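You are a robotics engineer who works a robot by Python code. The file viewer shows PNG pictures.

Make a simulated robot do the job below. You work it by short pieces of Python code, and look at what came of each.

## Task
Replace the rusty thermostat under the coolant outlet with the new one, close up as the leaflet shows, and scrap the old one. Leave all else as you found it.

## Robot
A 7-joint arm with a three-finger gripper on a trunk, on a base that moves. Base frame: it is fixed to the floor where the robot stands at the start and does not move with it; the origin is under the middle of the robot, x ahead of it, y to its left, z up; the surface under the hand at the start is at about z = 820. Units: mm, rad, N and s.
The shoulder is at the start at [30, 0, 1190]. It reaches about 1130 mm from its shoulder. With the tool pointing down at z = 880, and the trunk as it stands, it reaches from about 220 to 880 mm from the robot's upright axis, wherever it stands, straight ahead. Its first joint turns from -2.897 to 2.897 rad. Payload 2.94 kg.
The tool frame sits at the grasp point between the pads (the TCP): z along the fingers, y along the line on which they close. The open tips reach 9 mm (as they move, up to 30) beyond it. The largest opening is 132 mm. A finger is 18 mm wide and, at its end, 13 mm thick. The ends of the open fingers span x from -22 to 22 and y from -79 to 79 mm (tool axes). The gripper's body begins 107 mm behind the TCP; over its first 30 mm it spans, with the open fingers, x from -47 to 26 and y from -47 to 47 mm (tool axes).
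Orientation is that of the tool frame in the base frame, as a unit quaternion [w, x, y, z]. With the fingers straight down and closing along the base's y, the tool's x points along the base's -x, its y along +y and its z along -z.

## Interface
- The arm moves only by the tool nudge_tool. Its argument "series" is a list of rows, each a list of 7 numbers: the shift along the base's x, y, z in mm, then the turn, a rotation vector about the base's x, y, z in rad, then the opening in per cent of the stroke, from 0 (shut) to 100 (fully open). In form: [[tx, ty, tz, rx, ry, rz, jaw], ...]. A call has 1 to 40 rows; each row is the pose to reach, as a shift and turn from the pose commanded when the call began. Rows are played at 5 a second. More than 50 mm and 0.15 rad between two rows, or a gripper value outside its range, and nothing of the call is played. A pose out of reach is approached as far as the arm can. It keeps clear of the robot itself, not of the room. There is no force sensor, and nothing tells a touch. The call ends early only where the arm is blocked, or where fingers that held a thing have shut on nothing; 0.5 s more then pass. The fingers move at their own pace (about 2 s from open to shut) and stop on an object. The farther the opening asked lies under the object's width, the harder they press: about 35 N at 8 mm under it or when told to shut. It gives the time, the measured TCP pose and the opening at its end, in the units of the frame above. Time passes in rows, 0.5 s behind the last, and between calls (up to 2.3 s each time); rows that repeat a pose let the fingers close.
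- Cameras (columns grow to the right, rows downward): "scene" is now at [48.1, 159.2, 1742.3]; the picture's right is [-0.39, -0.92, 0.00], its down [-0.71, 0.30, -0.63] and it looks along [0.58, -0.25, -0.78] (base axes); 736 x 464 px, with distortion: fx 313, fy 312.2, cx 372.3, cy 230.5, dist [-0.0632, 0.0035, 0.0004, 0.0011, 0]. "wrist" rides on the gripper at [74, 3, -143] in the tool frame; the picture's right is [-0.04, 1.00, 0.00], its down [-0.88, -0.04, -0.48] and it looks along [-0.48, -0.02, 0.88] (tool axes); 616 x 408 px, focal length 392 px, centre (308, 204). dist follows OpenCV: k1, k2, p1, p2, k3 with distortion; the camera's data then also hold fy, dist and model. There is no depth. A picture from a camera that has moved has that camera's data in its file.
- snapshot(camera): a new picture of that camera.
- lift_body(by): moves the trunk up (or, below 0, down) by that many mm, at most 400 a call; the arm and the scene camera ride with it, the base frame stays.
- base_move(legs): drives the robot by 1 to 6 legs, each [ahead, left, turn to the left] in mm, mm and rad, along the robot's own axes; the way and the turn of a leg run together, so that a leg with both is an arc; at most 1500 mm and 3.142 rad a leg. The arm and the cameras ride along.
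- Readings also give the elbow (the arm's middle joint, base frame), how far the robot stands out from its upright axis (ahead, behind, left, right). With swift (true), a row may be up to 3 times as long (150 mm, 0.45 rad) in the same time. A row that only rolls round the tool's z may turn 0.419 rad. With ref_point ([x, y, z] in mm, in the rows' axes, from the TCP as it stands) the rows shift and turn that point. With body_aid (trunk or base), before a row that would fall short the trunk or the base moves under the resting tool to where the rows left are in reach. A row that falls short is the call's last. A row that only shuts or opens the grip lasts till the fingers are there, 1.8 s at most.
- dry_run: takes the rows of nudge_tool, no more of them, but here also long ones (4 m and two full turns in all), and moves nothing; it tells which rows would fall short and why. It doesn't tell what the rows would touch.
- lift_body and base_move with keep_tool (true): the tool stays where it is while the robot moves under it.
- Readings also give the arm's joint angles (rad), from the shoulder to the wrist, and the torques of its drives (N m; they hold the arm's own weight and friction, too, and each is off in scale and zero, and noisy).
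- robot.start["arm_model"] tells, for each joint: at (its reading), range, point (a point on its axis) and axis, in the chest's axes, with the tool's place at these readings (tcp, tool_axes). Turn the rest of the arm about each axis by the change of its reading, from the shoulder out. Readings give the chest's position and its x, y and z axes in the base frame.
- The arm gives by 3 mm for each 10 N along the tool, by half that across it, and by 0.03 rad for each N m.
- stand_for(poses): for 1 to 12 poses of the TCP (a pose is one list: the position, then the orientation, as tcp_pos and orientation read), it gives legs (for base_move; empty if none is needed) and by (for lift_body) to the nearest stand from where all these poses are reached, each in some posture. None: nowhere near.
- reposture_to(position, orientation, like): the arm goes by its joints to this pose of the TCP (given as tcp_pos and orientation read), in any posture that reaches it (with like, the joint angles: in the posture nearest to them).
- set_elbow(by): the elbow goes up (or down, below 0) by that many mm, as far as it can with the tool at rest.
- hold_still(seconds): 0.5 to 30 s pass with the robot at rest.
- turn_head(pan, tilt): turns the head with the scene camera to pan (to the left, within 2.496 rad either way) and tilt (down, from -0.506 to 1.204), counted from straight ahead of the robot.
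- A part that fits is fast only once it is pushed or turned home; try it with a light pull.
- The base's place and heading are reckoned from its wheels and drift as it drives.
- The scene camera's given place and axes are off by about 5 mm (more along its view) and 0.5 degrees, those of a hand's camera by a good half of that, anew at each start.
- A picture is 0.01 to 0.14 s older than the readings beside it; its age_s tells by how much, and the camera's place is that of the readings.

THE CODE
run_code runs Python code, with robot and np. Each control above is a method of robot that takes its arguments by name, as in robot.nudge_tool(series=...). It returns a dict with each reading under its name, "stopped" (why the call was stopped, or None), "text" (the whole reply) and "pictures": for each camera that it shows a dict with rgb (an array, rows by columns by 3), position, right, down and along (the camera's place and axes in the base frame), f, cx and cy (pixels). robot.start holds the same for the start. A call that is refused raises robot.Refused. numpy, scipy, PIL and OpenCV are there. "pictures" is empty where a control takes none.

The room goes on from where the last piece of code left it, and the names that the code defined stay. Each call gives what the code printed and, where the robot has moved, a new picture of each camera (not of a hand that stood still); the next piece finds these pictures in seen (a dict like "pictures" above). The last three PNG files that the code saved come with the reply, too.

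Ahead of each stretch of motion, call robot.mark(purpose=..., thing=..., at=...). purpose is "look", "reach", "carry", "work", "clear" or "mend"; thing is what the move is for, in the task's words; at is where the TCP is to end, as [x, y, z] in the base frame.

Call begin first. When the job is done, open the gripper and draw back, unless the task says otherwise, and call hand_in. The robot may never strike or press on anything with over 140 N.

Request:
begin()

```text
The code runs in /workdir/runs/start0.
time: 0.0
tcp_pos: [475.1, -150.1, 1119.2]
orientation: [0.0, 0.001, 1.0, 0.0]
gripper_width: 132.2
joint angles: [0.328, -0.028, 0.393, 1.859, 0.002, 0.916, -0.328]
joint torques: [-0.83, -17.74, -19.27, -10.14, 0.09, -0.09, -0.04]
elbow: [138.0, -36.6, 1610.6]
trunk travel left (down, up): [-254.0, 286.0]
robot x, y, heading: [1.5, -1.6, -0.0]
stands out: [537.0, 270.0, 274.0, 270.0]
chest position: [4.1, -0.3, 1188.7]
chest axes: [[1.0, 0.0, -0.0033], [0.0, 1.0, 0.0], [0.0033, 0.0, 1.0]]
head pan, tilt: [-0.401, 0.887]
at 0 s; pictures: scene, wrist
```

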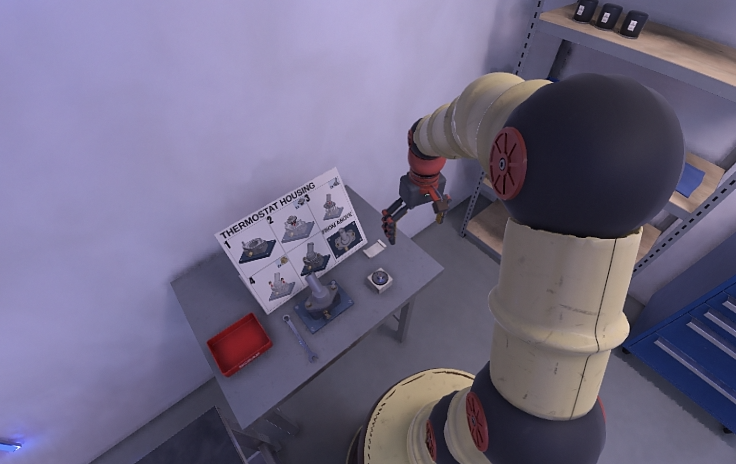

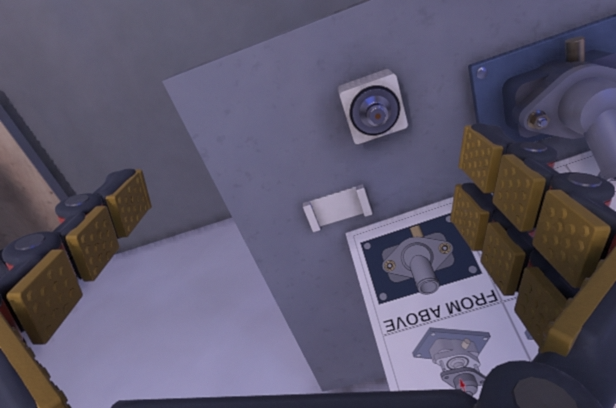

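```python
from PIL import Image
import cv2, json
print(robot.start.keys())
for k,v in robot.start.items():
    if k!='pictures': print(k, v)
P=robot.start['pictures']
for k,p in P.items():
    print(k,{a:b for a,b in p.items() if a!='rgb'})
def crop(p,x0,y0,x1,y1,s,name):
    im=Image.fromarray(p['rgb'] if isinstance(p,dict) else p).crop((x0,y0,x1,y1)).resize(((x1-x0)*s,(y1-y0)*s),Image.BICUBIC); im.save(name)
crop(P['scene'],195,155,415,385,5,'a.png')
crop(P['wrist'],290,20,616,408,3,'b.png')
```

```text
dict_keys(['stopped', 'text', 'time', 'tcp_pos', 'orientation', 'gripper_width', 'joint angles', 'joint torques', 'elbow', 'trunk travel left (down, up)', 'robot x, y, heading', 'stands out', 'chest position', 'chest axes', 'head pan, tilt', 'pictures', 'arm_model'])
stopped None
text time: 0.0
tcp_pos: [475.1, -150.1, 1119.2]
orientation: [0.0, 0.001, 1.0, 0.0]
gripper_width: 132.2
joint angles: [0.328, -0.028, 0.393, 1.859, 0.002, 0.916, -0.328]
joint torques: [-0.83, -17.74, -19.27, -10.14, 0.09, -0.09, -0.04]
elbow: [138.0, -36.6, 1610.6]
trunk travel left (down, up): [-254.0, 286.0]
robot x, y, heading: [1.5, -1.6, -0.0]
stands out: [537.0, 270.0, 274.0, 270.0]
chest position: [4.1, -0.3, 1188.7]
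chest axes: [[1.0, 0.0, -0.0033], [0.0, 1.0, 0.0], [0.0033, 0.0, 1.0]]
head pan, tilt: [-0.401, 0.887]
time 0.0
tcp_pos [475.1, -150.1, 1119.2]
orientation [0.0, 0.001, 1.0, 0.0]
gripper_width 132.2
joint angles [0.328, -0.028, 0.393, 1.859, 0.002, 0.916, -0.328]
joint torques [-0.83, -17.74, -19.27, -10.14, 0.09, -0.09, -0.04]
elbow [138.0, -36.6, 1610.6]
trunk travel left (down, up) [-254.0, 286.0]
robot x, y, heading [1.5, -1.6, -0.0]
stands out [537.0, 270.0, 274.0, 270.0]
chest position [4.1, -0.3, 1188.7]
chest axes [[1.0, 0.0, -0.0033], [0.0, 1.0, 0.0], [0.0033, 0.0, 1.0]]
head pan, tilt [-0.401, 0.887]
arm_model {'at': [0.32795, -0.02793, 0.39287, 1.85825, 0.00087, 0.9163, -0.32865], 'range': [[-2.86234, 2.86234], [-1.46608, 2.05949], [-0.45379, 1.65806], [0.03491, 2.56563], [-2.86234, 2.86234], [-2.00713, 2.00713], [-3.00197, 3.00197]], 'point': [[26.6, 0.0, -176.8], [26.0, 0.0, 1.2], [19.4, 2.0, 224.7], [131.0, -36.2, 419.1], [254.4, -78.1, 372.3], [466.2, -150.0, 202.7], [466.6, -150.0, 132.7]], 'axis': [[0.0033, 0.0, -1.0], [0.3222, 0.9467, 0.0011], [0.3222, 0.9467, 0.0011], [0.3222, 0.9467, 0.0011], [0.7544, -0.2561, -0.6045], [0.3227, 0.9465, 0.0018], [0.0057, -0.0001, -1.0]], 'slides': [False, False, False, False, False, False, False], 'tcp': [467.7, -150.0, -65.3], 'tool_axes': [[-1.0, -0.0001, -0.0057], [-0.0001, 1.0, -0.0001], [0.0057, -0.0001, -1.0]]}
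scene {'position': array([  48.1,  159.2, 1742.3]), 'right': array([-0.3913, -0.9203,  0.0013]), 'down': array([-0.7149,  0.3031, -0.6301]), 'along': array([ 0.5795, -0.2475, -0.7765]), 'f': 313.0, 'cx': 372.3, 'cy': 230.5, 'fy': 312.2, 'dist': array([-0.0632,  0.0035,  0.0004,  0.0011,  0.    ]), 'model': 'radial', 'age_s': 0.12}
wrist {'position': array([ 402.3, -145.7, 1261.9]), 'right': array([ 4.390e-02,  9.991e-01, -5.000e-04]), 'down': array([ 0.88  , -0.0385,  0.4734]), 'along': array([ 0.473 , -0.0212, -0.8808]), 'f': 391.6, 'cx': 308.0, 'cy': 204.0, 'age_s': 0.12}
at 0 s; pictures: a.png, b.png
```

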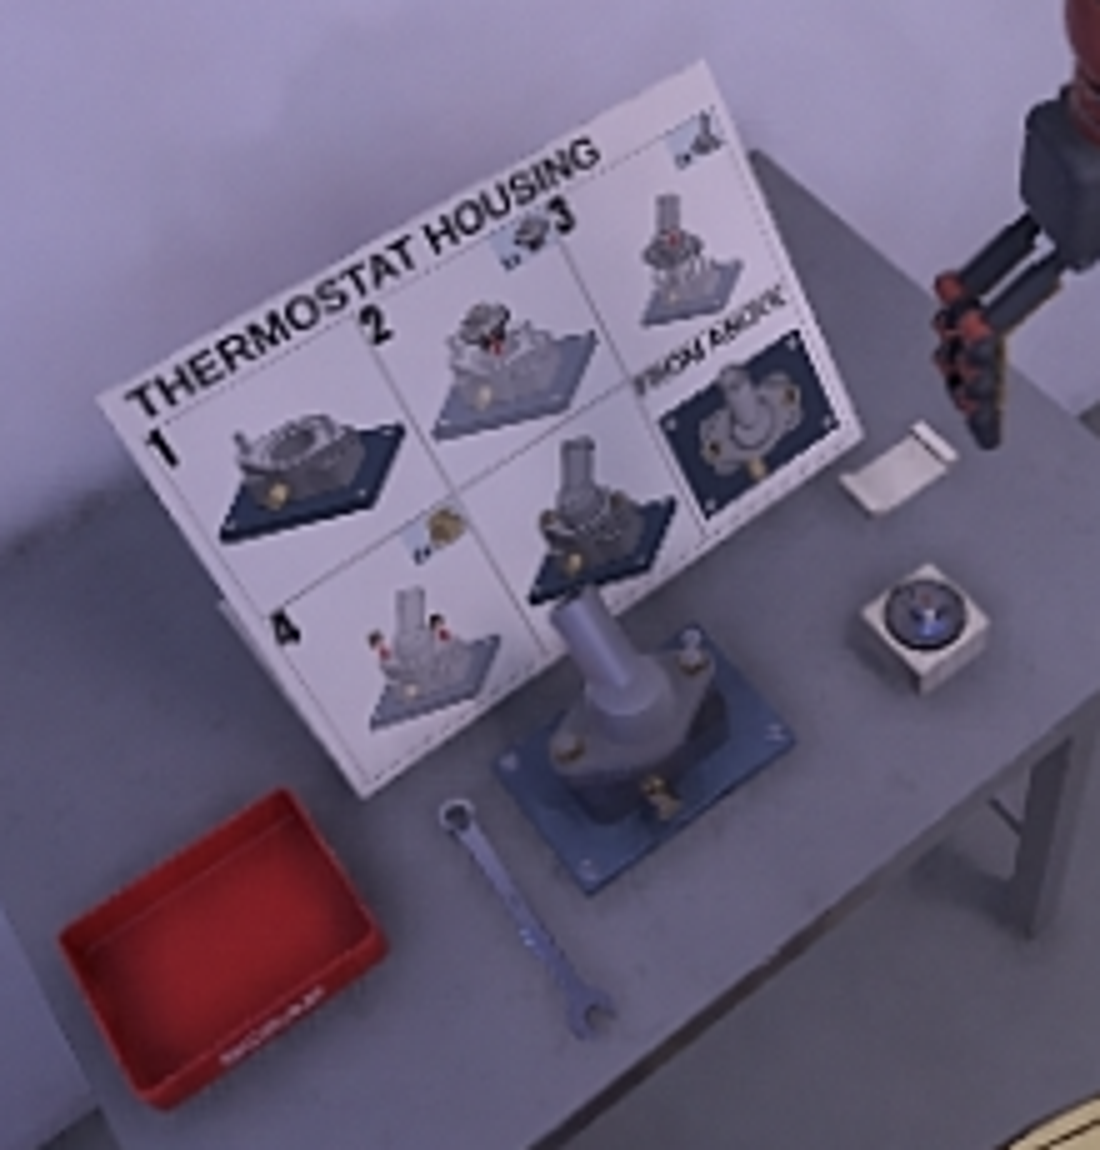

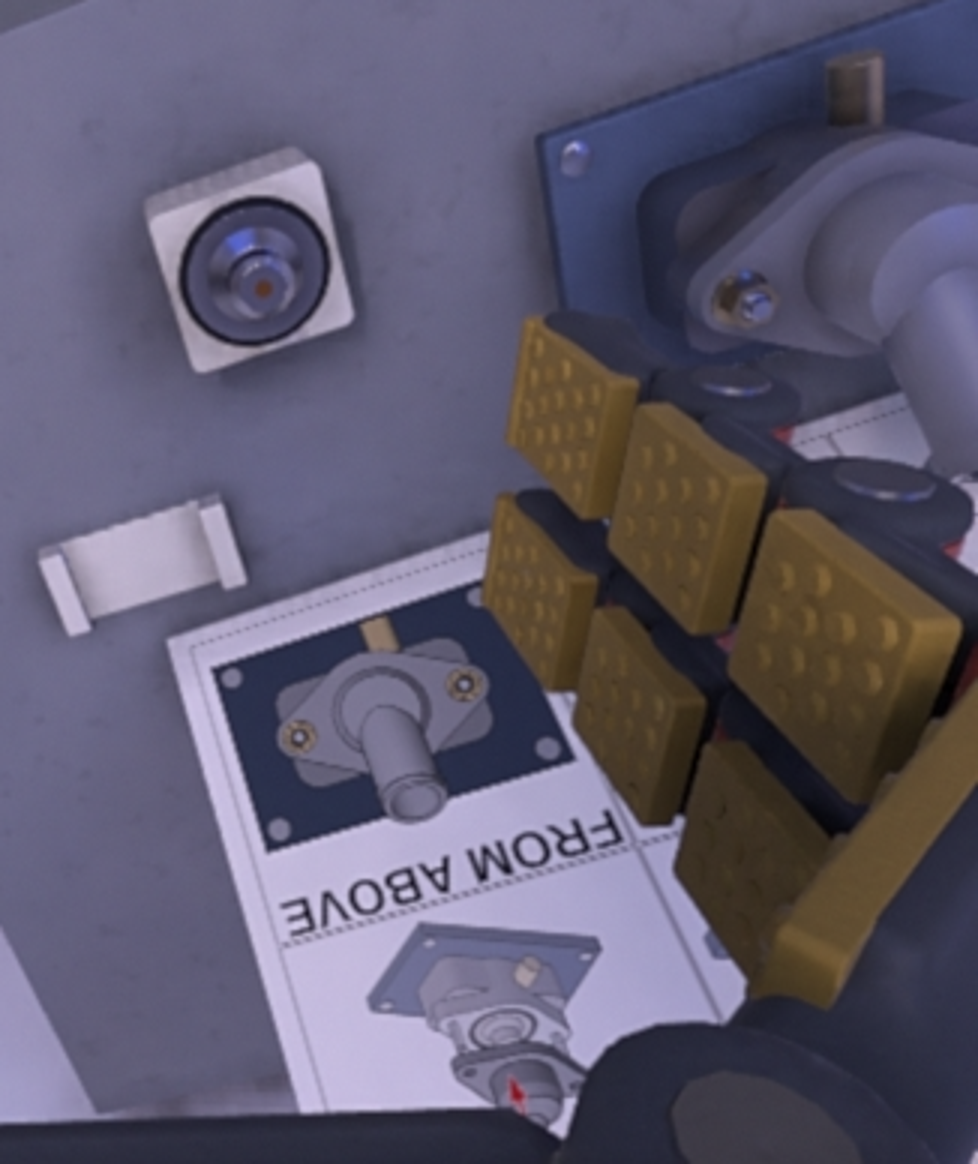

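```python
from scipy.spatial.transform import Rotation as Rot
np.set_printoptions(precision=2,suppress=True,linewidth=150)
def ray(p,u,v):
    if 'dist' in p:
        K=np.array([[p['f'],0,p['cx']],[0,p['fy'],p['cy']],[0,0,1.]])
        x,y=cv2.undistortPoints(np.array([[[u,v]]],float),K,np.array(p['dist']))[0,0]
    else:
        x=(u-p['cx'])/p['f'];y=(v-p['cy'])/p['f']
    d=p['along']+x*p['right']+y*p['down']
    return np.array(p['position'],float),d/np.linalg.norm(d)
def onz(p,u,v,z):
    o,d=ray(p,u,v); return o+d*(z-o[2])/d[2]
def proj(p,X):
    X=np.atleast_2d(X)-p['position']
    c=np.stack([X@p['right'],X@p['down'],X@p['along']],1)
    if 'dist' in p:
        K=np.array([[p['f'],0,p['cx']],[0,p['fy'],p['cy']],[0,0,1.]])
        return cv2.projectPoints(c,np.zeros(3),np.zeros(3),K,np.array(p['dist']))[0][:,0]
    return np.stack([p['cx']+p['f']*c[:,0]/c[:,2],p['cy']+p['f']*c[:,1]/c[:,2]],1)
def tri(obs):
    A=np.zeros((3,3));b=np.zeros(3);rs=[]
    for p,u,v in obs:
        o,d=ray(p,u,v);M=np.eye(3)-np.outer(d,d);A+=M;b+=M@o;rs.append((o,M))
    X=np.linalg.solve(A,b)
    return X,np.array([np.linalg.norm(M@(X-o)) for o,M in rs])
S0=P['scene'];W0=P['wrist']
def s(u,v): return (195+(u+.5)/5-.5,155+(v+.5)/5-.5)
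def w(u,v): return (290+(u+.5)/3-.5,20+(v+.5)/3-.5)
print('therm top',tri([(S0,*s(925,607)),(W0,*w(263,288))]))
print('stud R top',tri([(S0,*s(692,652)),(W0,*w(756,306))]))
print('plate screw',tri([(S0,*s(776,735)),(W0,*w(573,158))]))
print('table corner',tri([(S0,444,268),(W0,164,80)]))
print('leaflet corner',tri([(S0,*s(862,435)),(W0,*w(168,640))]))
for n,(u,v),z in [('ring',(456,816),825),('open',(594,1018),825),('bin1',(60,940),870),('bin2',(285,790),870),('bin3',(387,945),870),('bin4',(160,1105),870),('nutL',(567,747),870),('leafL',(362,800),822),('tray',(895,470),825),('pl1',(590,890),825),('pl2',(796,738),825),('pl3',(495,763),825),('pl4',(695,622),825)]:
    print(n,onz(S0,*s(u,v),z))
def ortho(p,xr,yr,z,sc,name=None):
    # image: up = +x, left = +y
    xs=np.arange(xr[1],xr[0],-1/sc); ys=np.arange(yr[1],yr[0],-1/sc)
    Y,X=np.meshgrid(ys,xs)
    pts=np.stack([X.ravel(),Y.ravel(),np.full(X.size,z)],1)
    uv=proj(p,pts).astype(np.float32)
    im=cv2.remap(p['rgb'],uv[:,0].reshape(X.shape),uv[:,1].reshape(X.shape),cv2.INTER_CUBIC)
    if name: Image.fromarray(im).save(name)
    return im
ortho(S0,(300,900),(-350,550),820,1.3,'a.png');
```

```text
therm top (array([524.82, -74.33, 846.4 ]), array([4.16, 4.16]))
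stud R top (array([528.76,  81.82, 884.74]), array([5.72, 5.72]))
plate screw (array([491.81,  44.17, 812.42]), array([5.19, 5.19]))
table corner (array([ 478.82, -298.55,  829.58]), array([5.16, 5.16]))
leaflet corner (array([ 711.11, -104.54,  789.24]), array([4.85, 4.85]))
ring [515.85 250.71 825.  ]
open [364.49 206.74 825.  ]
bin1 [504.97 475.25 870.  ]
bin2 [548.35 338.04 870.  ]
bin3 [432.04 300.84 870.  ]
bin4 [392.02 433.5  870.  ]
nutL [510.67 173.05 870.  ]
leafL [550.49 303.59 822.  ]
tray [ 653.32 -104.52  825.  ]
pl1 [438.37 187.03 825.  ]
pl2 [483.96  36.79 825.  ]
pl3 [541.42 219.2  825.  ]
pl4 [589.89  68.85 825.  ]
at 0 s; pictures: a.png
```

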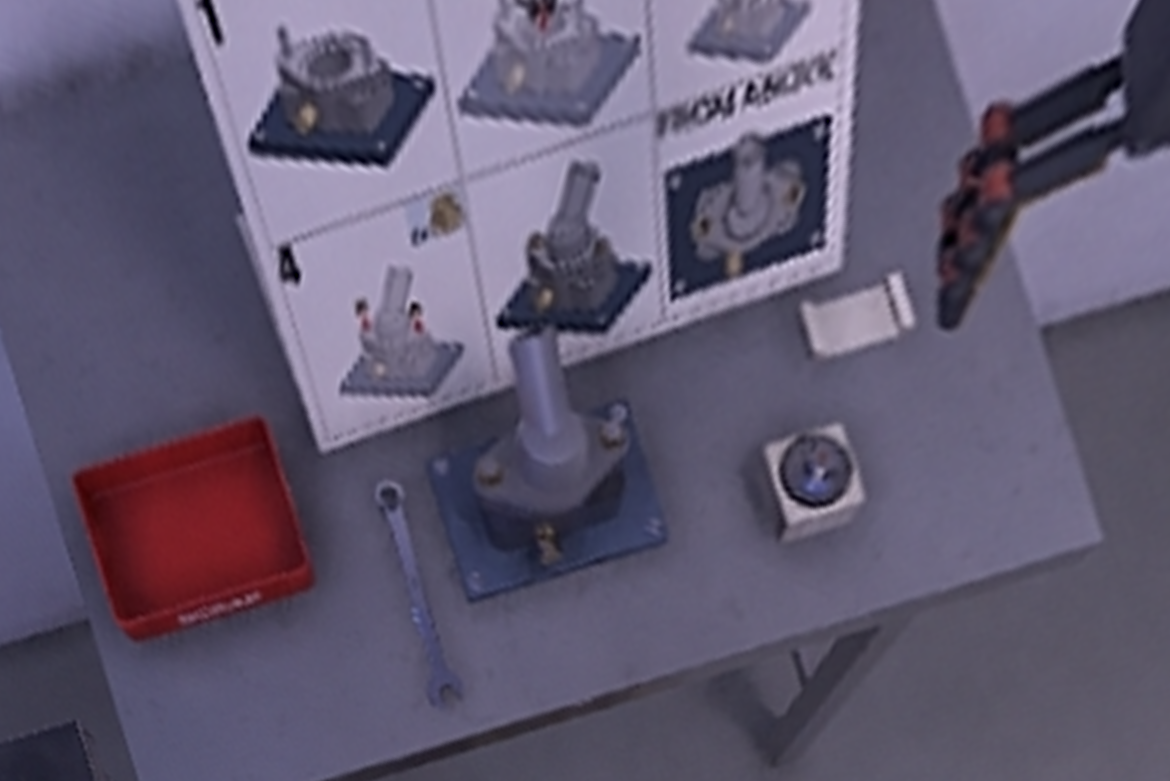

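```python
def q2R(q): return Rot.from_quat([q[1],q[2],q[3],q[0]])
def R2q(R):
    x,y,z,w_=R.as_quat(); return [w_,x,y,z]
RD=q2R([0,0,1,0])
def Ryaw(deg): return Rot.from_euler('z',deg,degrees=True)*RD
class St: pass
st=St(); st.p=np.array(robot.start['tcp_pos'],float); st.R=q2R(robot.start['orientation']); st.j=100.; st.last=robot.start
LOG=[]; V={}
def yawof(R):
    m=(R*RD.inv()).as_matrix(); return np.degrees(np.arctan2(m[1,0],m[0,0]))
def rep(r):
    Rm=q2R(r['orientation'])
    print('t',r['time'],'stop',r['stopped'],'tcp',r['tcp_pos'],'err',np.array(r['tcp_pos'])-st.p,'rot err deg',np.degrees((Rm*st.R.inv()).as_rotvec()),'yaw %.1f'%yawof(Rm),'w',r['gripper_width'])
    print('   q',r['joint angles'],'tau',r['joint torques'])
def torows(poses):
    return [list(map(float,[*(np.array(p)-st.p),*(R*st.R.inv()).as_rotvec(),j])) for p,R,j in poses]
def play(poses,quiet=False,**kw):
    r=None
    for i in range(0,len(poses),40):
        ch=poses[i:i+40]
        r=robot.nudge_tool(series=torows(ch),**kw)
        st.p=np.array(ch[-1][0],float); st.R=ch[-1][1]; st.j=ch[-1][2]; st.last=r; LOG.append(r)
        if not quiet or r['stopped']: rep(r)
        if r['stopped']:
            print(r['text']); raise RuntimeError('stopped')
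    return r
def seg(a,b,v=40,wv=0.12,n=None,ease=True):
    p0,R0,j0=a;p1,R1,j1=b
    p0=np.array(p0,float);p1=np.array(p1,float)
    rv=(R1*R0.inv()).as_rotvec()
    k=1.25 if ease else 1
    if n is None: n=max(1,int(np.ceil(max(np.linalg.norm(p1-p0)/v,np.linalg.norm(rv)/wv)*k)))
    out=[]
    for i in range(1,n+1):
        t=i/n
        if ease: t=0.5*t+0.5*(3*t*t-2*t**3)
        out.append((p0+(p1-p0)*t,Rot.from_rotvec(rv*t)*R0,j1))
    return out
def cur(): return (st.p.copy(),st.R,st.j)
def snap(name):
    r=robot.snapshot(camera='wrist'); p=r['pictures']['wrist']
    p['tcp']=np.array(st.last['tcp_pos']);p['R']=q2R(st.last['orientation']);p['w']=st.last['gripper_width'];p['cmd']=cur()
    V[name]=p; return p
W0['tcp']=st.p.copy();W0['R']=st.R;W0['w']=132.2;W0['cmd']=cur();V['w0']=W0
# leaflet top edge
for (u,v),(ub,vb) in [(s(96,398),s(362,800)),(s(703,60),s(862,435))]:
    b=onz(S0,ub,vb,822); o,d=ray(S0,u,v); n=np.array([-np.sin(.297),np.cos(.297),0])
    print(b,o+d*((b-o)@n)/(d@n))
robot.mark(purpose='look',thing='leaflet and coolant outlet',at=[480,130,1080])
r=play(seg(cur(),([480,130,1080],Ryaw(17),100)))
print(r.keys(), r['pictures'].keys())
p=snap('w1'); Image.fromarray(p['rgb']).rotate(180).resize((616*2,408*2),Image.BICUBIC).save('a.png')
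```

```text
[550.49 303.59 822.  ] [1320.47  539.25  450.32]
[693.99 -95.53 822.  ] [ 848.74  -48.17 1072.02]
t 3.1 stop None tcp [479.3, 130.6, 1083.6] err [-0.7  0.6  3.6] rot err deg [ 0.02 -0.11 -0.09] yaw 16.9 w 132.2
   q [-0.279, -0.014, 0.442, 1.878, 0.002, 0.827, -0.019] tau [-0.1, -18.17, -18.41, -9.87, 0.02, -0.3, 0.11]
dict_keys(['stopped', 'text', 'time', 'tcp_pos', 'orientation', 'gripper_width', 'joint angles', 'joint torques', 'elbow', "joints allow a turn about the tool's z of", 'trunk travel left (down, up)', 'robot x, y, heading', 'stands out', 'chest position', 'chest axes', 'head pan, tilt', 'pictures']) dict_keys([])
at 3 s; pictures: scene, wrist, a.png
```

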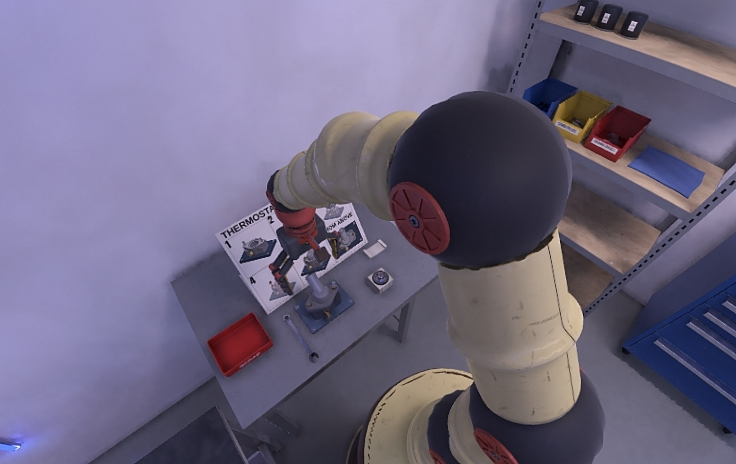

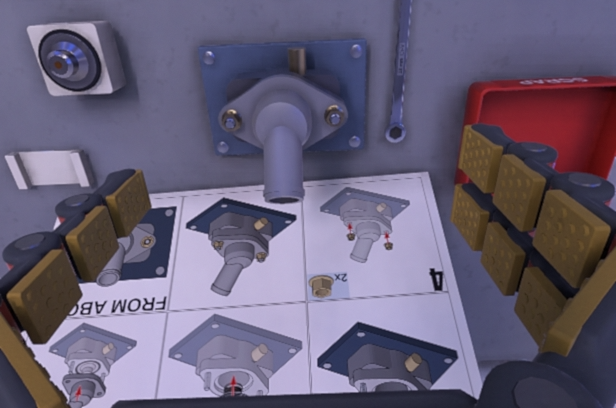

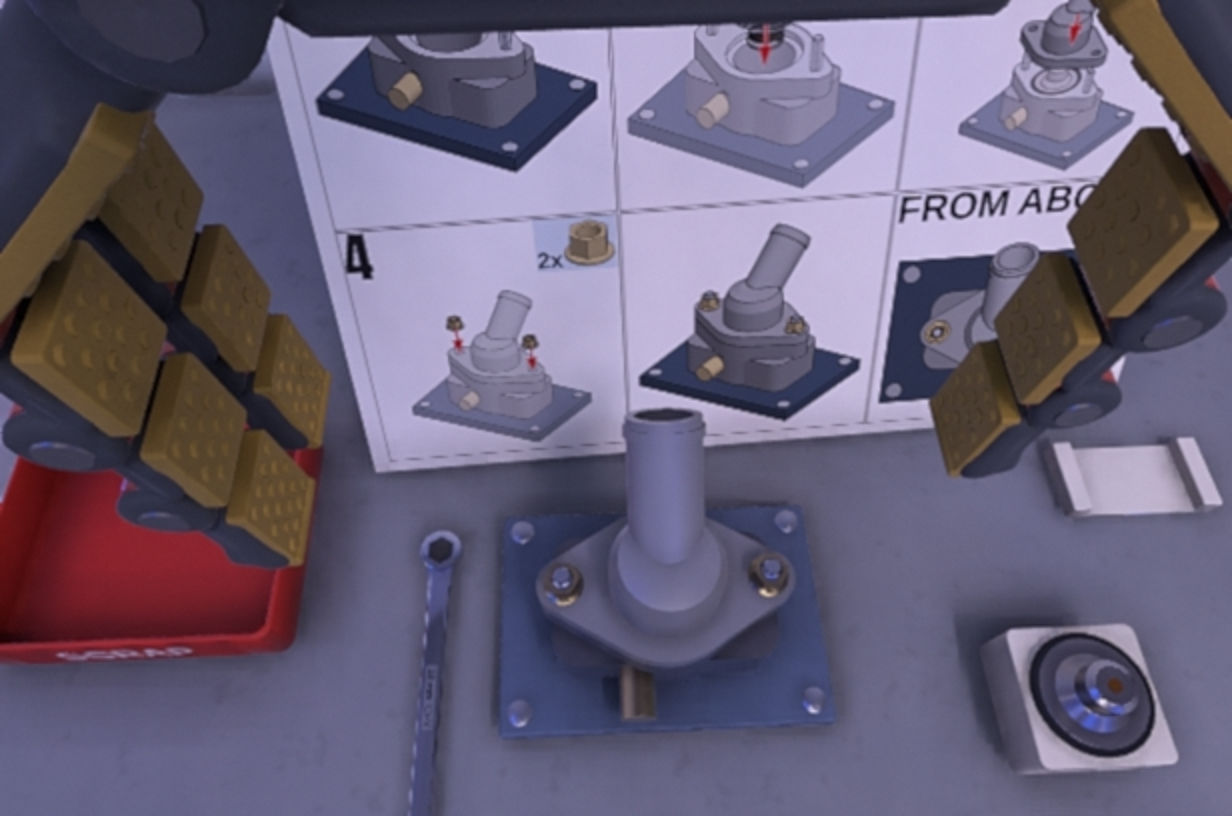

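```python
print(r['text'])
W1=V['w1']; print({a:b for a,b in W1.items() if a not in('rgb',)})
from PIL import ImageDraw
def zoom(p,x0,y0,x1,y1,sc,name=None,pts=None,lines=None,gain=1.0,grid=10):
    a=p['rgb'].astype(np.float32)*gain
    im=Image.fromarray(np.clip(a,0,255).astype(np.uint8)).crop((x0,y0,x1,y1)).resize(((x1-x0)*sc,(y1-y0)*sc),Image.BICUBIC)
    d=ImageDraw.Draw(im)
    f=lambda u,v:((u-x0+.5)*sc-.5,(v-y0+.5)*sc-.5)
    for u in range((x0//grid+1)*grid,x1,grid):
        X,_=f(u,0); d.line([(X,0),(X,6)],fill='yellow'); d.text((X-8,7),str(u),fill='yellow')
    for v in range((y0//grid+1)*grid,y1,grid):
        _,Y=f(0,v); d.line([(0,Y),(6,Y)],fill='yellow'); d.text((8,Y-5),str(v),fill='yellow')
    if pts is not None:
        for u,v in proj(p,np.array(pts)):
            X,Y=f(u,v); d.ellipse([X-2,Y-2,X+2,Y+2],outline='lime')
    if lines is not None:
        cols=['lime','red','cyan','yellow','magenta','orange']
        for i,L in enumerate(lines):
            c='lime'
            if isinstance(L,tuple): L,c=L
            d.line([f(u,v) for u,v in proj(p,np.array(L))],fill=c)
    if name: im.save(name)
    return im
def avgsnap(name,n=8):
    p=snap(name); acc=p['rgb'].astype(float)
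    for i in range(n-1): acc+=robot.snapshot(camera='wrist')['pictures']['wrist']['rgb']
    p['raw']=p['rgb']; p['rgb']=np.round(acc/n).astype(np.uint8); return p
p=avgsnap('w1',4); print(np.std(p['rgb'].astype(float)-p['raw']))
W1=p
zoom(W1,190,0,430,210,5,'a.png',gain=1.4)
zoom(W1,0,0,140,200,5,'b.png',gain=1.3)
zoom(W0,290,20,616,250,4,'c.png',gain=1.3)
print(robot.snapshot(camera='wrist')['text'])
```

```text
time: 3.1
tcp_pos: [479.3, 130.6, 1083.6]
orientation: [0.001, -0.147, 0.989, 0.0]
gripper_width: 132.2
joint angles: [-0.279, -0.014, 0.442, 1.878, 0.002, 0.827, -0.019]
joint torques: [-0.1, -18.17, -18.41, -9.87, 0.02, -0.3, 0.11]
elbow: [153.7, 38.4, 1599.1]
joints allow a turn about the tool's z of: [2.967, -2.967]
trunk travel left (down, up): [-254.0, 286.0]
robot x, y, heading: [1.5, -1.6, -0.0]
stands out: [539.0, 270.0, 277.0, 270.0]
chest position: [4.7, 2.7, 1189.0]
chest axes: [[1.0, 0.0, -0.0033], [0.0, 1.0, -0.0017], [0.0033, 0.0017, 1.0]]
head pan, tilt: [-0.401, 0.887]
{'position': array([ 407.1,  111.6, 1224.8]), 'right': array([-0.25,  0.97,  0.  ]), 'down': array([0.85, 0.22, 0.48]), 'along': array([ 0.46,  0.12, -0.88]), 'f': 391.6, 'cx': 308.0, 'cy': 204.0, 'age_s': 0.127, 'tcp': array([ 479.3,  130.6, 1083.6]), 'R': Rotation.from_matrix(array([[-0.96, -0.29,  0.  ],
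                            [-0.29,  0.96,  0.  ],
                            [-0.  , -0.  , -1.  ]])), 'w': 132.2, 'cmd': (array([ 480.,  130., 1080.]), Rotation.from_matrix(array([[-0.96, -0.29,  0.  ],
                            [-0.29,  0.96,  0.  ],
                            [-0.  ,  0.  , -1.  ]])), 100)}
1.0205552553128008
taken
at 3 s; pictures: a.png, b.png, c.png
```

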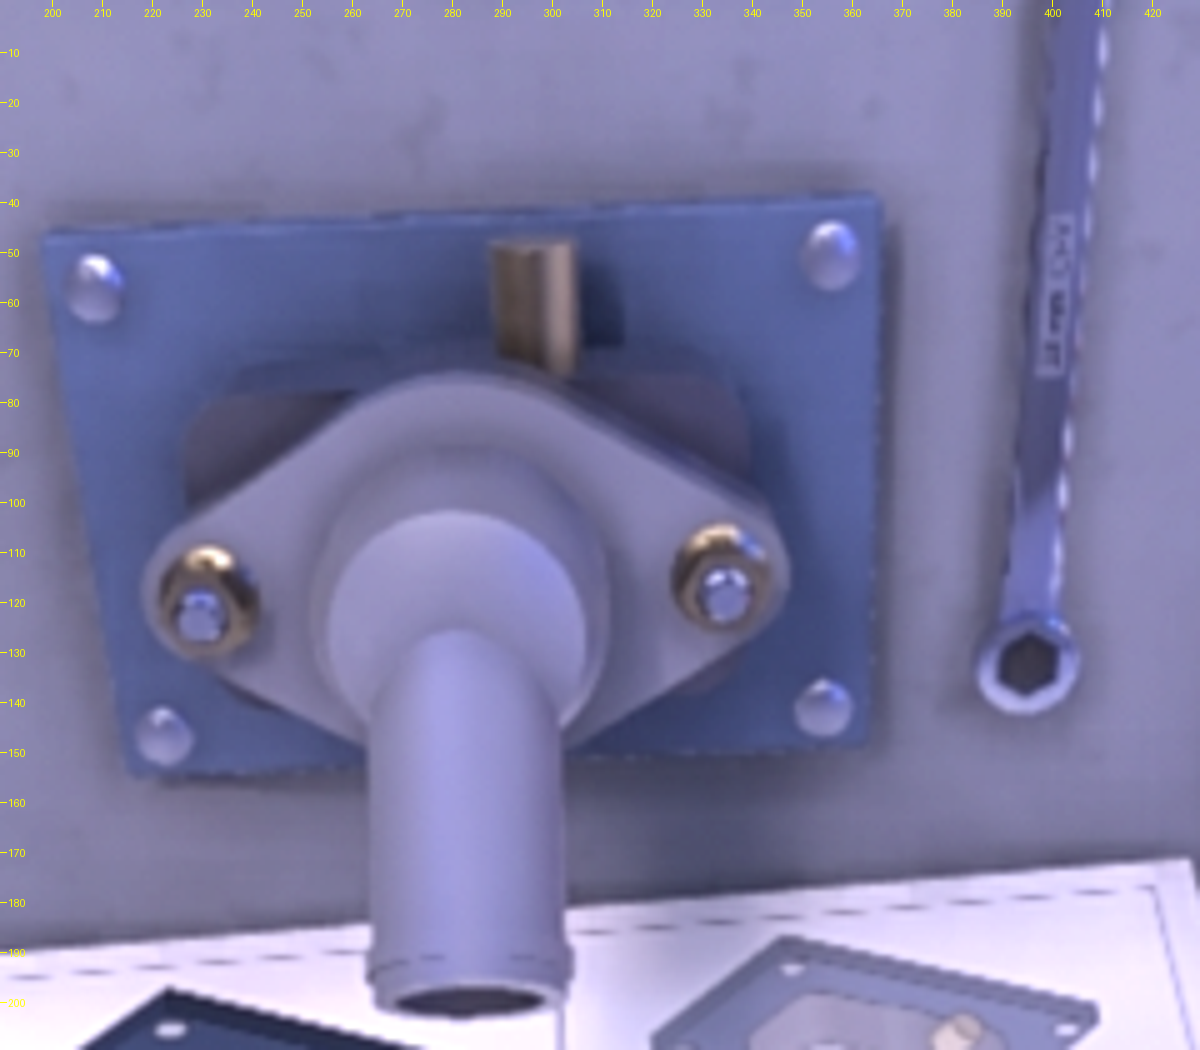

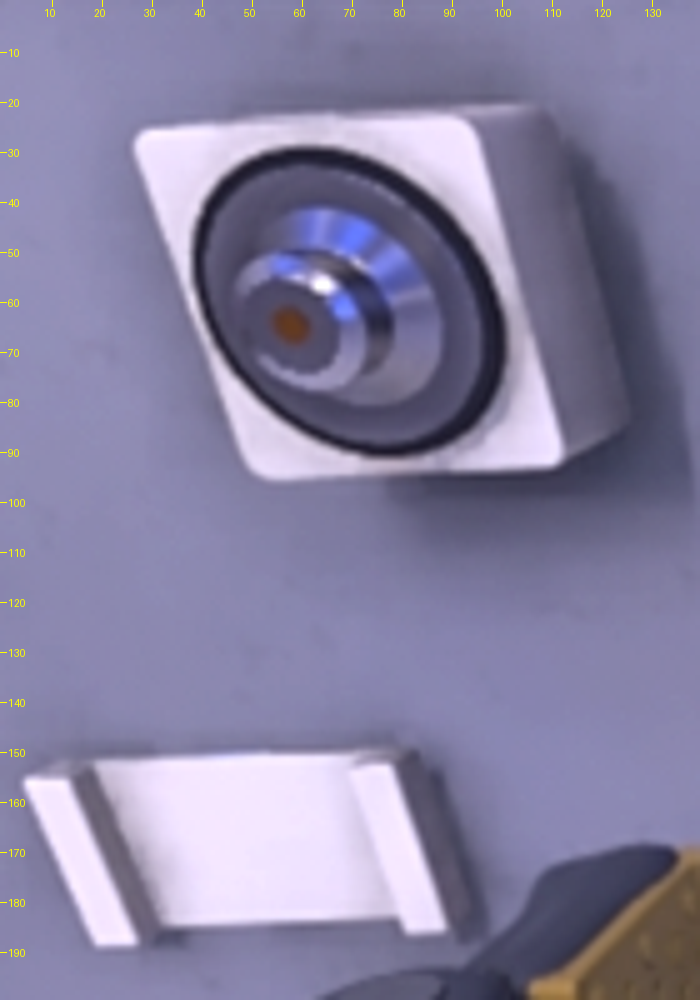

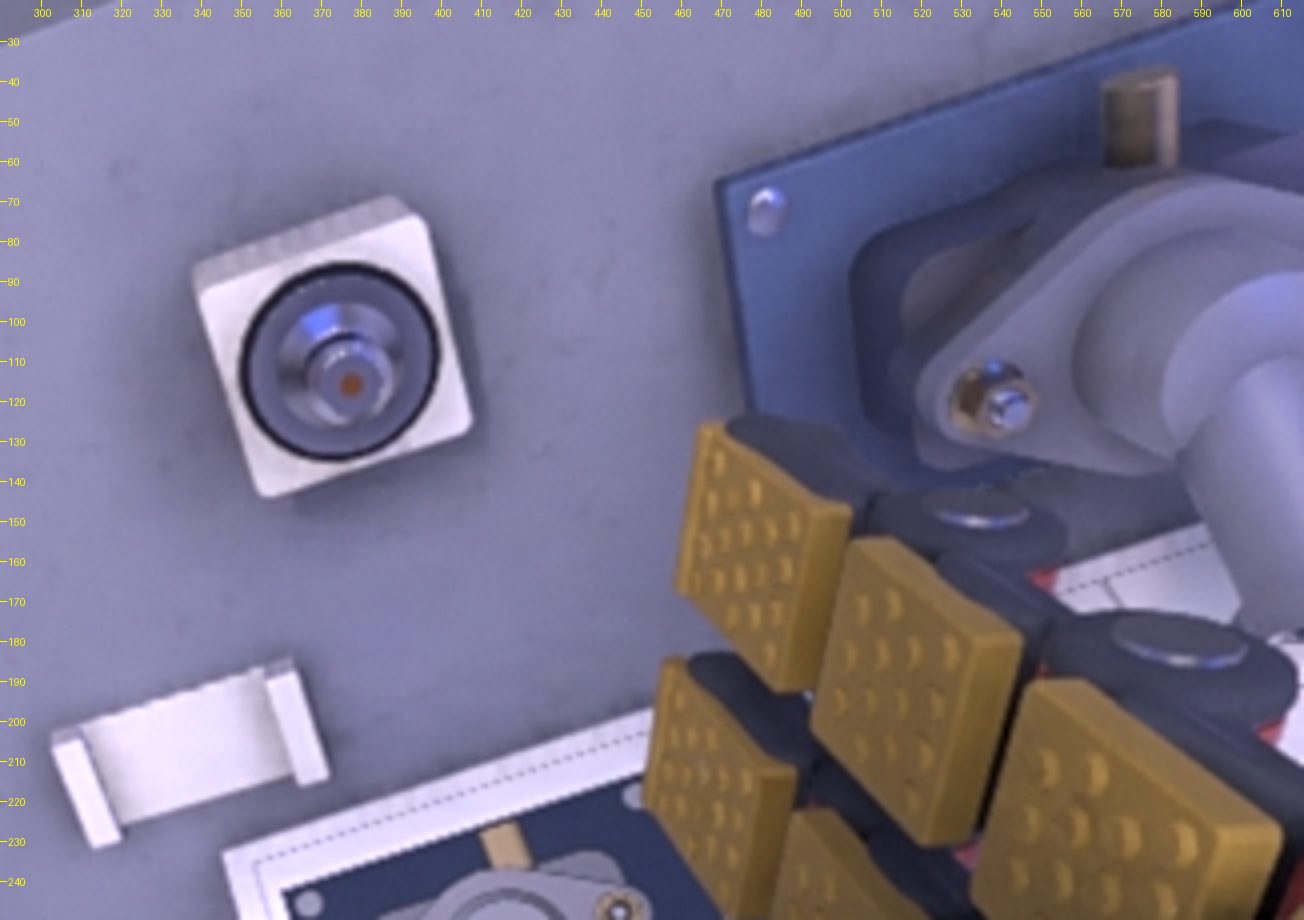

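```python
OBS={
'studR':{'w0':(541.7,121.6),'w1':(229.5,124)},
'dot':{'w0':(377.3,115.9),'w1':(57.8,64.5)},
'scrFR':{'w0':(481,72.5),'w1':(208.5,57.2)},
'tray1':{'w0':(302.5,205.5),'w1':(4.3,155.5)},
'tray2':{'w0':(371.7,214),'w1':(88.7,186)},
'tray3':{'w0':(312.3,232),'w1':(18.5,188.6)},
'plFR':{'w0':(469,65),'w1':(197.7,45.7)},
}
for k,o in OBS.items(): print(k,tri([(V[n],*uv) for n,uv in o.items()]))
for n in ['w0','w1']:
    p=V[n]; Ri=p['R'].inv(); print(Ri.apply(p['position']-p['tcp']),np.round(Ri.apply([p['right'],p['down'],p['along']]),4).tolist())
print(np.degrees(np.arctan2(*(onz(W1,355.5,50.7,830)-onz(W1,208.5,57.2,830))[[1,0]])),np.linalg.norm(onz(W1,355.5,50.7,830)-onz(W1,208.5,57.2,830)),np.linalg.norm(onz(W1,354,141,830)-onz(W1,222.3,146.5,830)))
print(onz(W1,334.5,119.5,890),onz(W1,229.5,124,890),onz(W1,395,133,828),onz(W1,405,0,826))
```

```text
studR (array([520.73,  72.04, 896.22]), array([1.27, 1.27]))
dot (array([514.3 , -81.01, 873.38]), array([0.7, 0.7]))
scrFR (array([484.82,  34.36, 829.7 ]), array([0.69, 0.69]))
tray1 (array([ 636.99, -162.92,  832.06]), array([1.8, 1.8]))
tray2 (array([652.41, -76.09, 832.22]), array([1.33, 1.33]))
tray3 (array([ 675.93, -152.23,  831.81]), array([1.05, 1.05]))
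plFR (array([477.65,  22.19, 825.32]), array([0.97, 0.97]))
[  72.81    4.25 -142.7 ] [[-0.0419, 0.9992, 0.0005], [-0.8801, -0.0367, -0.4734], [-0.473, -0.0203, 0.8808]]
[  74.33    2.78 -141.35] [[-0.0417, 0.9992, -0.0015], [-0.8773, -0.0373, -0.4785], [-0.4781, -0.0187, 0.8782]]
106.89135853465375 139.94421120869436 139.87354796469663
[497.35 159.25 890.  ] [524.25  71.29 890.  ] [512.03 233.74 828.  ] [392.97 198.99 826.  ]
at 3 s; pictures: none, as the robot has not moved
```

```python
CT={'position':np.array([74,3,-143.]),'right':np.array([-0.0418,0.9991,-0.0005]),'down':np.array([-0.8787,-0.037,-0.476]),'along':np.array([-0.4755,-0.0195,0.8795]),'f':391.6,'cx':308.,'cy':204.}
def onx(p,u,v,x):
    o,d=ray(p,u,v); return o+d*(x-o[0])/d[0]
for n,u,v,x in [('tipA+',465,126,22),('tipA-',459,168,4),('tipB+',456,185,-4),('tipB-',450,221,-22),('th+',141,169,9),('th-',150,207,-9),
 ('A1 top+',493,147,22),('A1 top-',484,193,4),('A2 bot+',502,155,22),('A2 bot-',492,200,4),('A2 top+',536,180,22),('A2 top-',521,231,4),('A3 bot+',548,191,22),('A3 top+',594,227,22)]:
    print(n,onx(CT,u,v,x))
zoom(W1,430,110,616,408,4,'a.png',gain=1.5)
zoom(W1,0,150,186,408,4,'b.png',gain=1.5)
S1=seen['scene']
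zoom(S1,255,195,365,345,8,'c.png',gain=1.7)
```

```text
tipA+ [22.   66.67 16.67]
tipA- [ 4.   65.9  14.27]
tipB+ [-4.   65.57 13.88]
tipB- [-22.    64.94  12.88]
th+ [  9.   -72.82  15.11]
th- [ -9.   -72.42  13.25]
A1 top+ [22.   67.82 -8.73]
A1 top- [ 4.   67.18 -9.94]
A2 bot+ [ 22.    67.63 -16.61]
A2 bot- [  4.    67.84 -15.7 ]
A2 top+ [ 22.    68.82 -37.09]
A2 top- [  4.    68.31 -36.98]
A3 bot+ [ 22.    68.45 -44.39]
A3 top+ [ 22.    69.02 -63.63]
at 3 s; pictures: a.png, b.png, c.png
```

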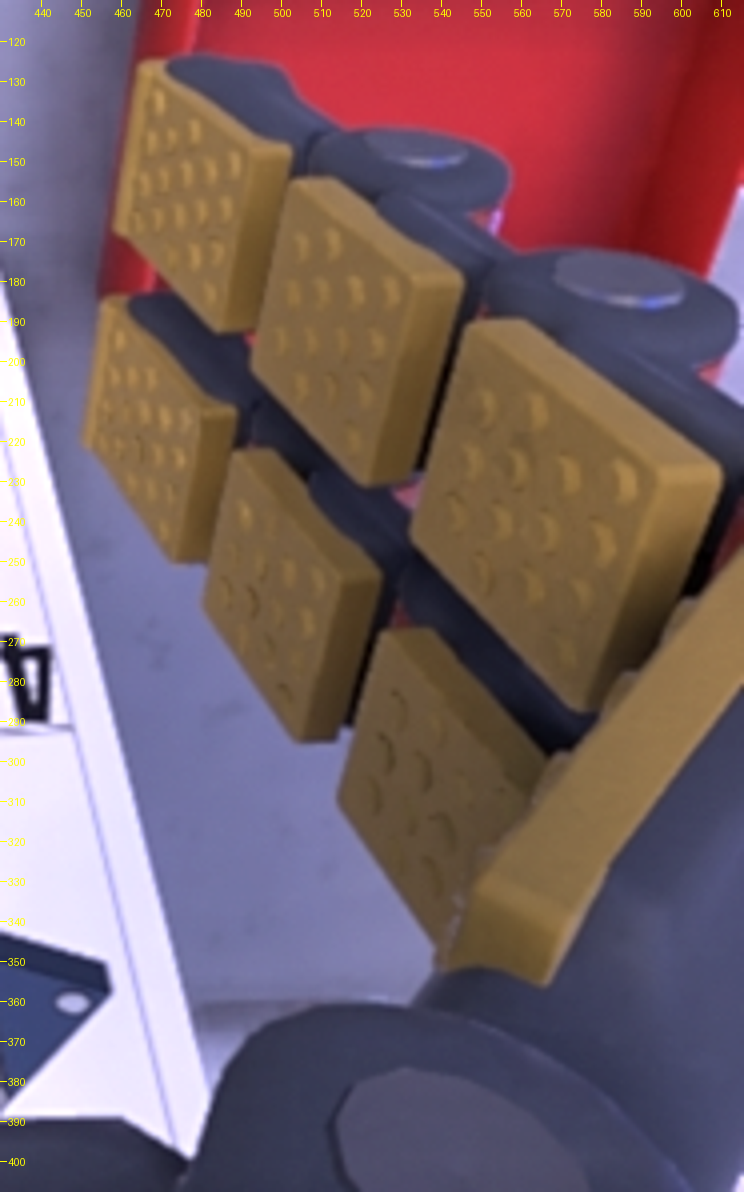

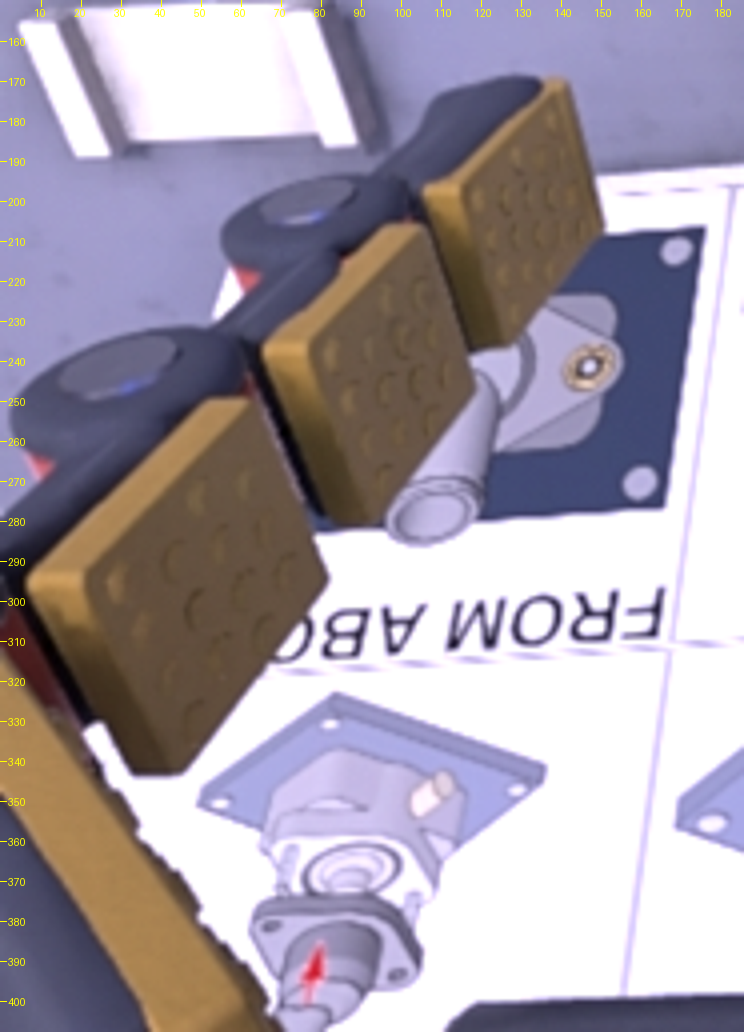

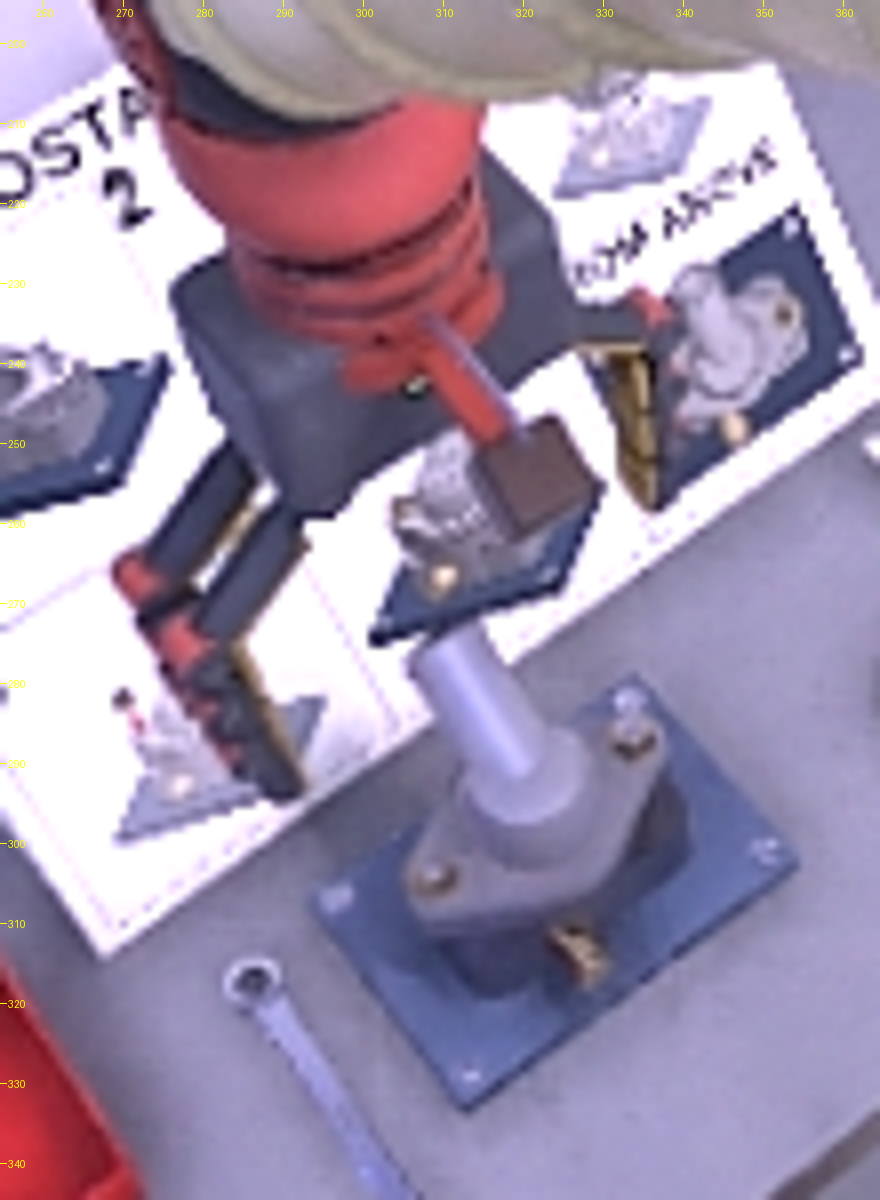

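```python
robot.mark(purpose='reach',thing='left nut of the coolant outlet',at=[496,159,912])
r=play(seg(cur(),([494,160,1000],Ryaw(17),20),n=7))
p=avgsnap('w2',4); zoom(p,130,0,430,260,4,'a.png',gain=1.4)
```

```text
t 5.0 stop None tcp [491.2, 162.3, 1001.4] err [-2.8  2.3  1.4] rot err deg [ 0.03 -0.23 -0.2 ] yaw 16.8 w 26.9
   q [-0.335, 0.115, 0.517, 1.829, 0.002, 0.672, 0.038] tau [0.14, -21.09, -19.28, -9.26, 0.09, -0.32, -0.07]
at 5 s; pictures: scene, wrist, a.png
```

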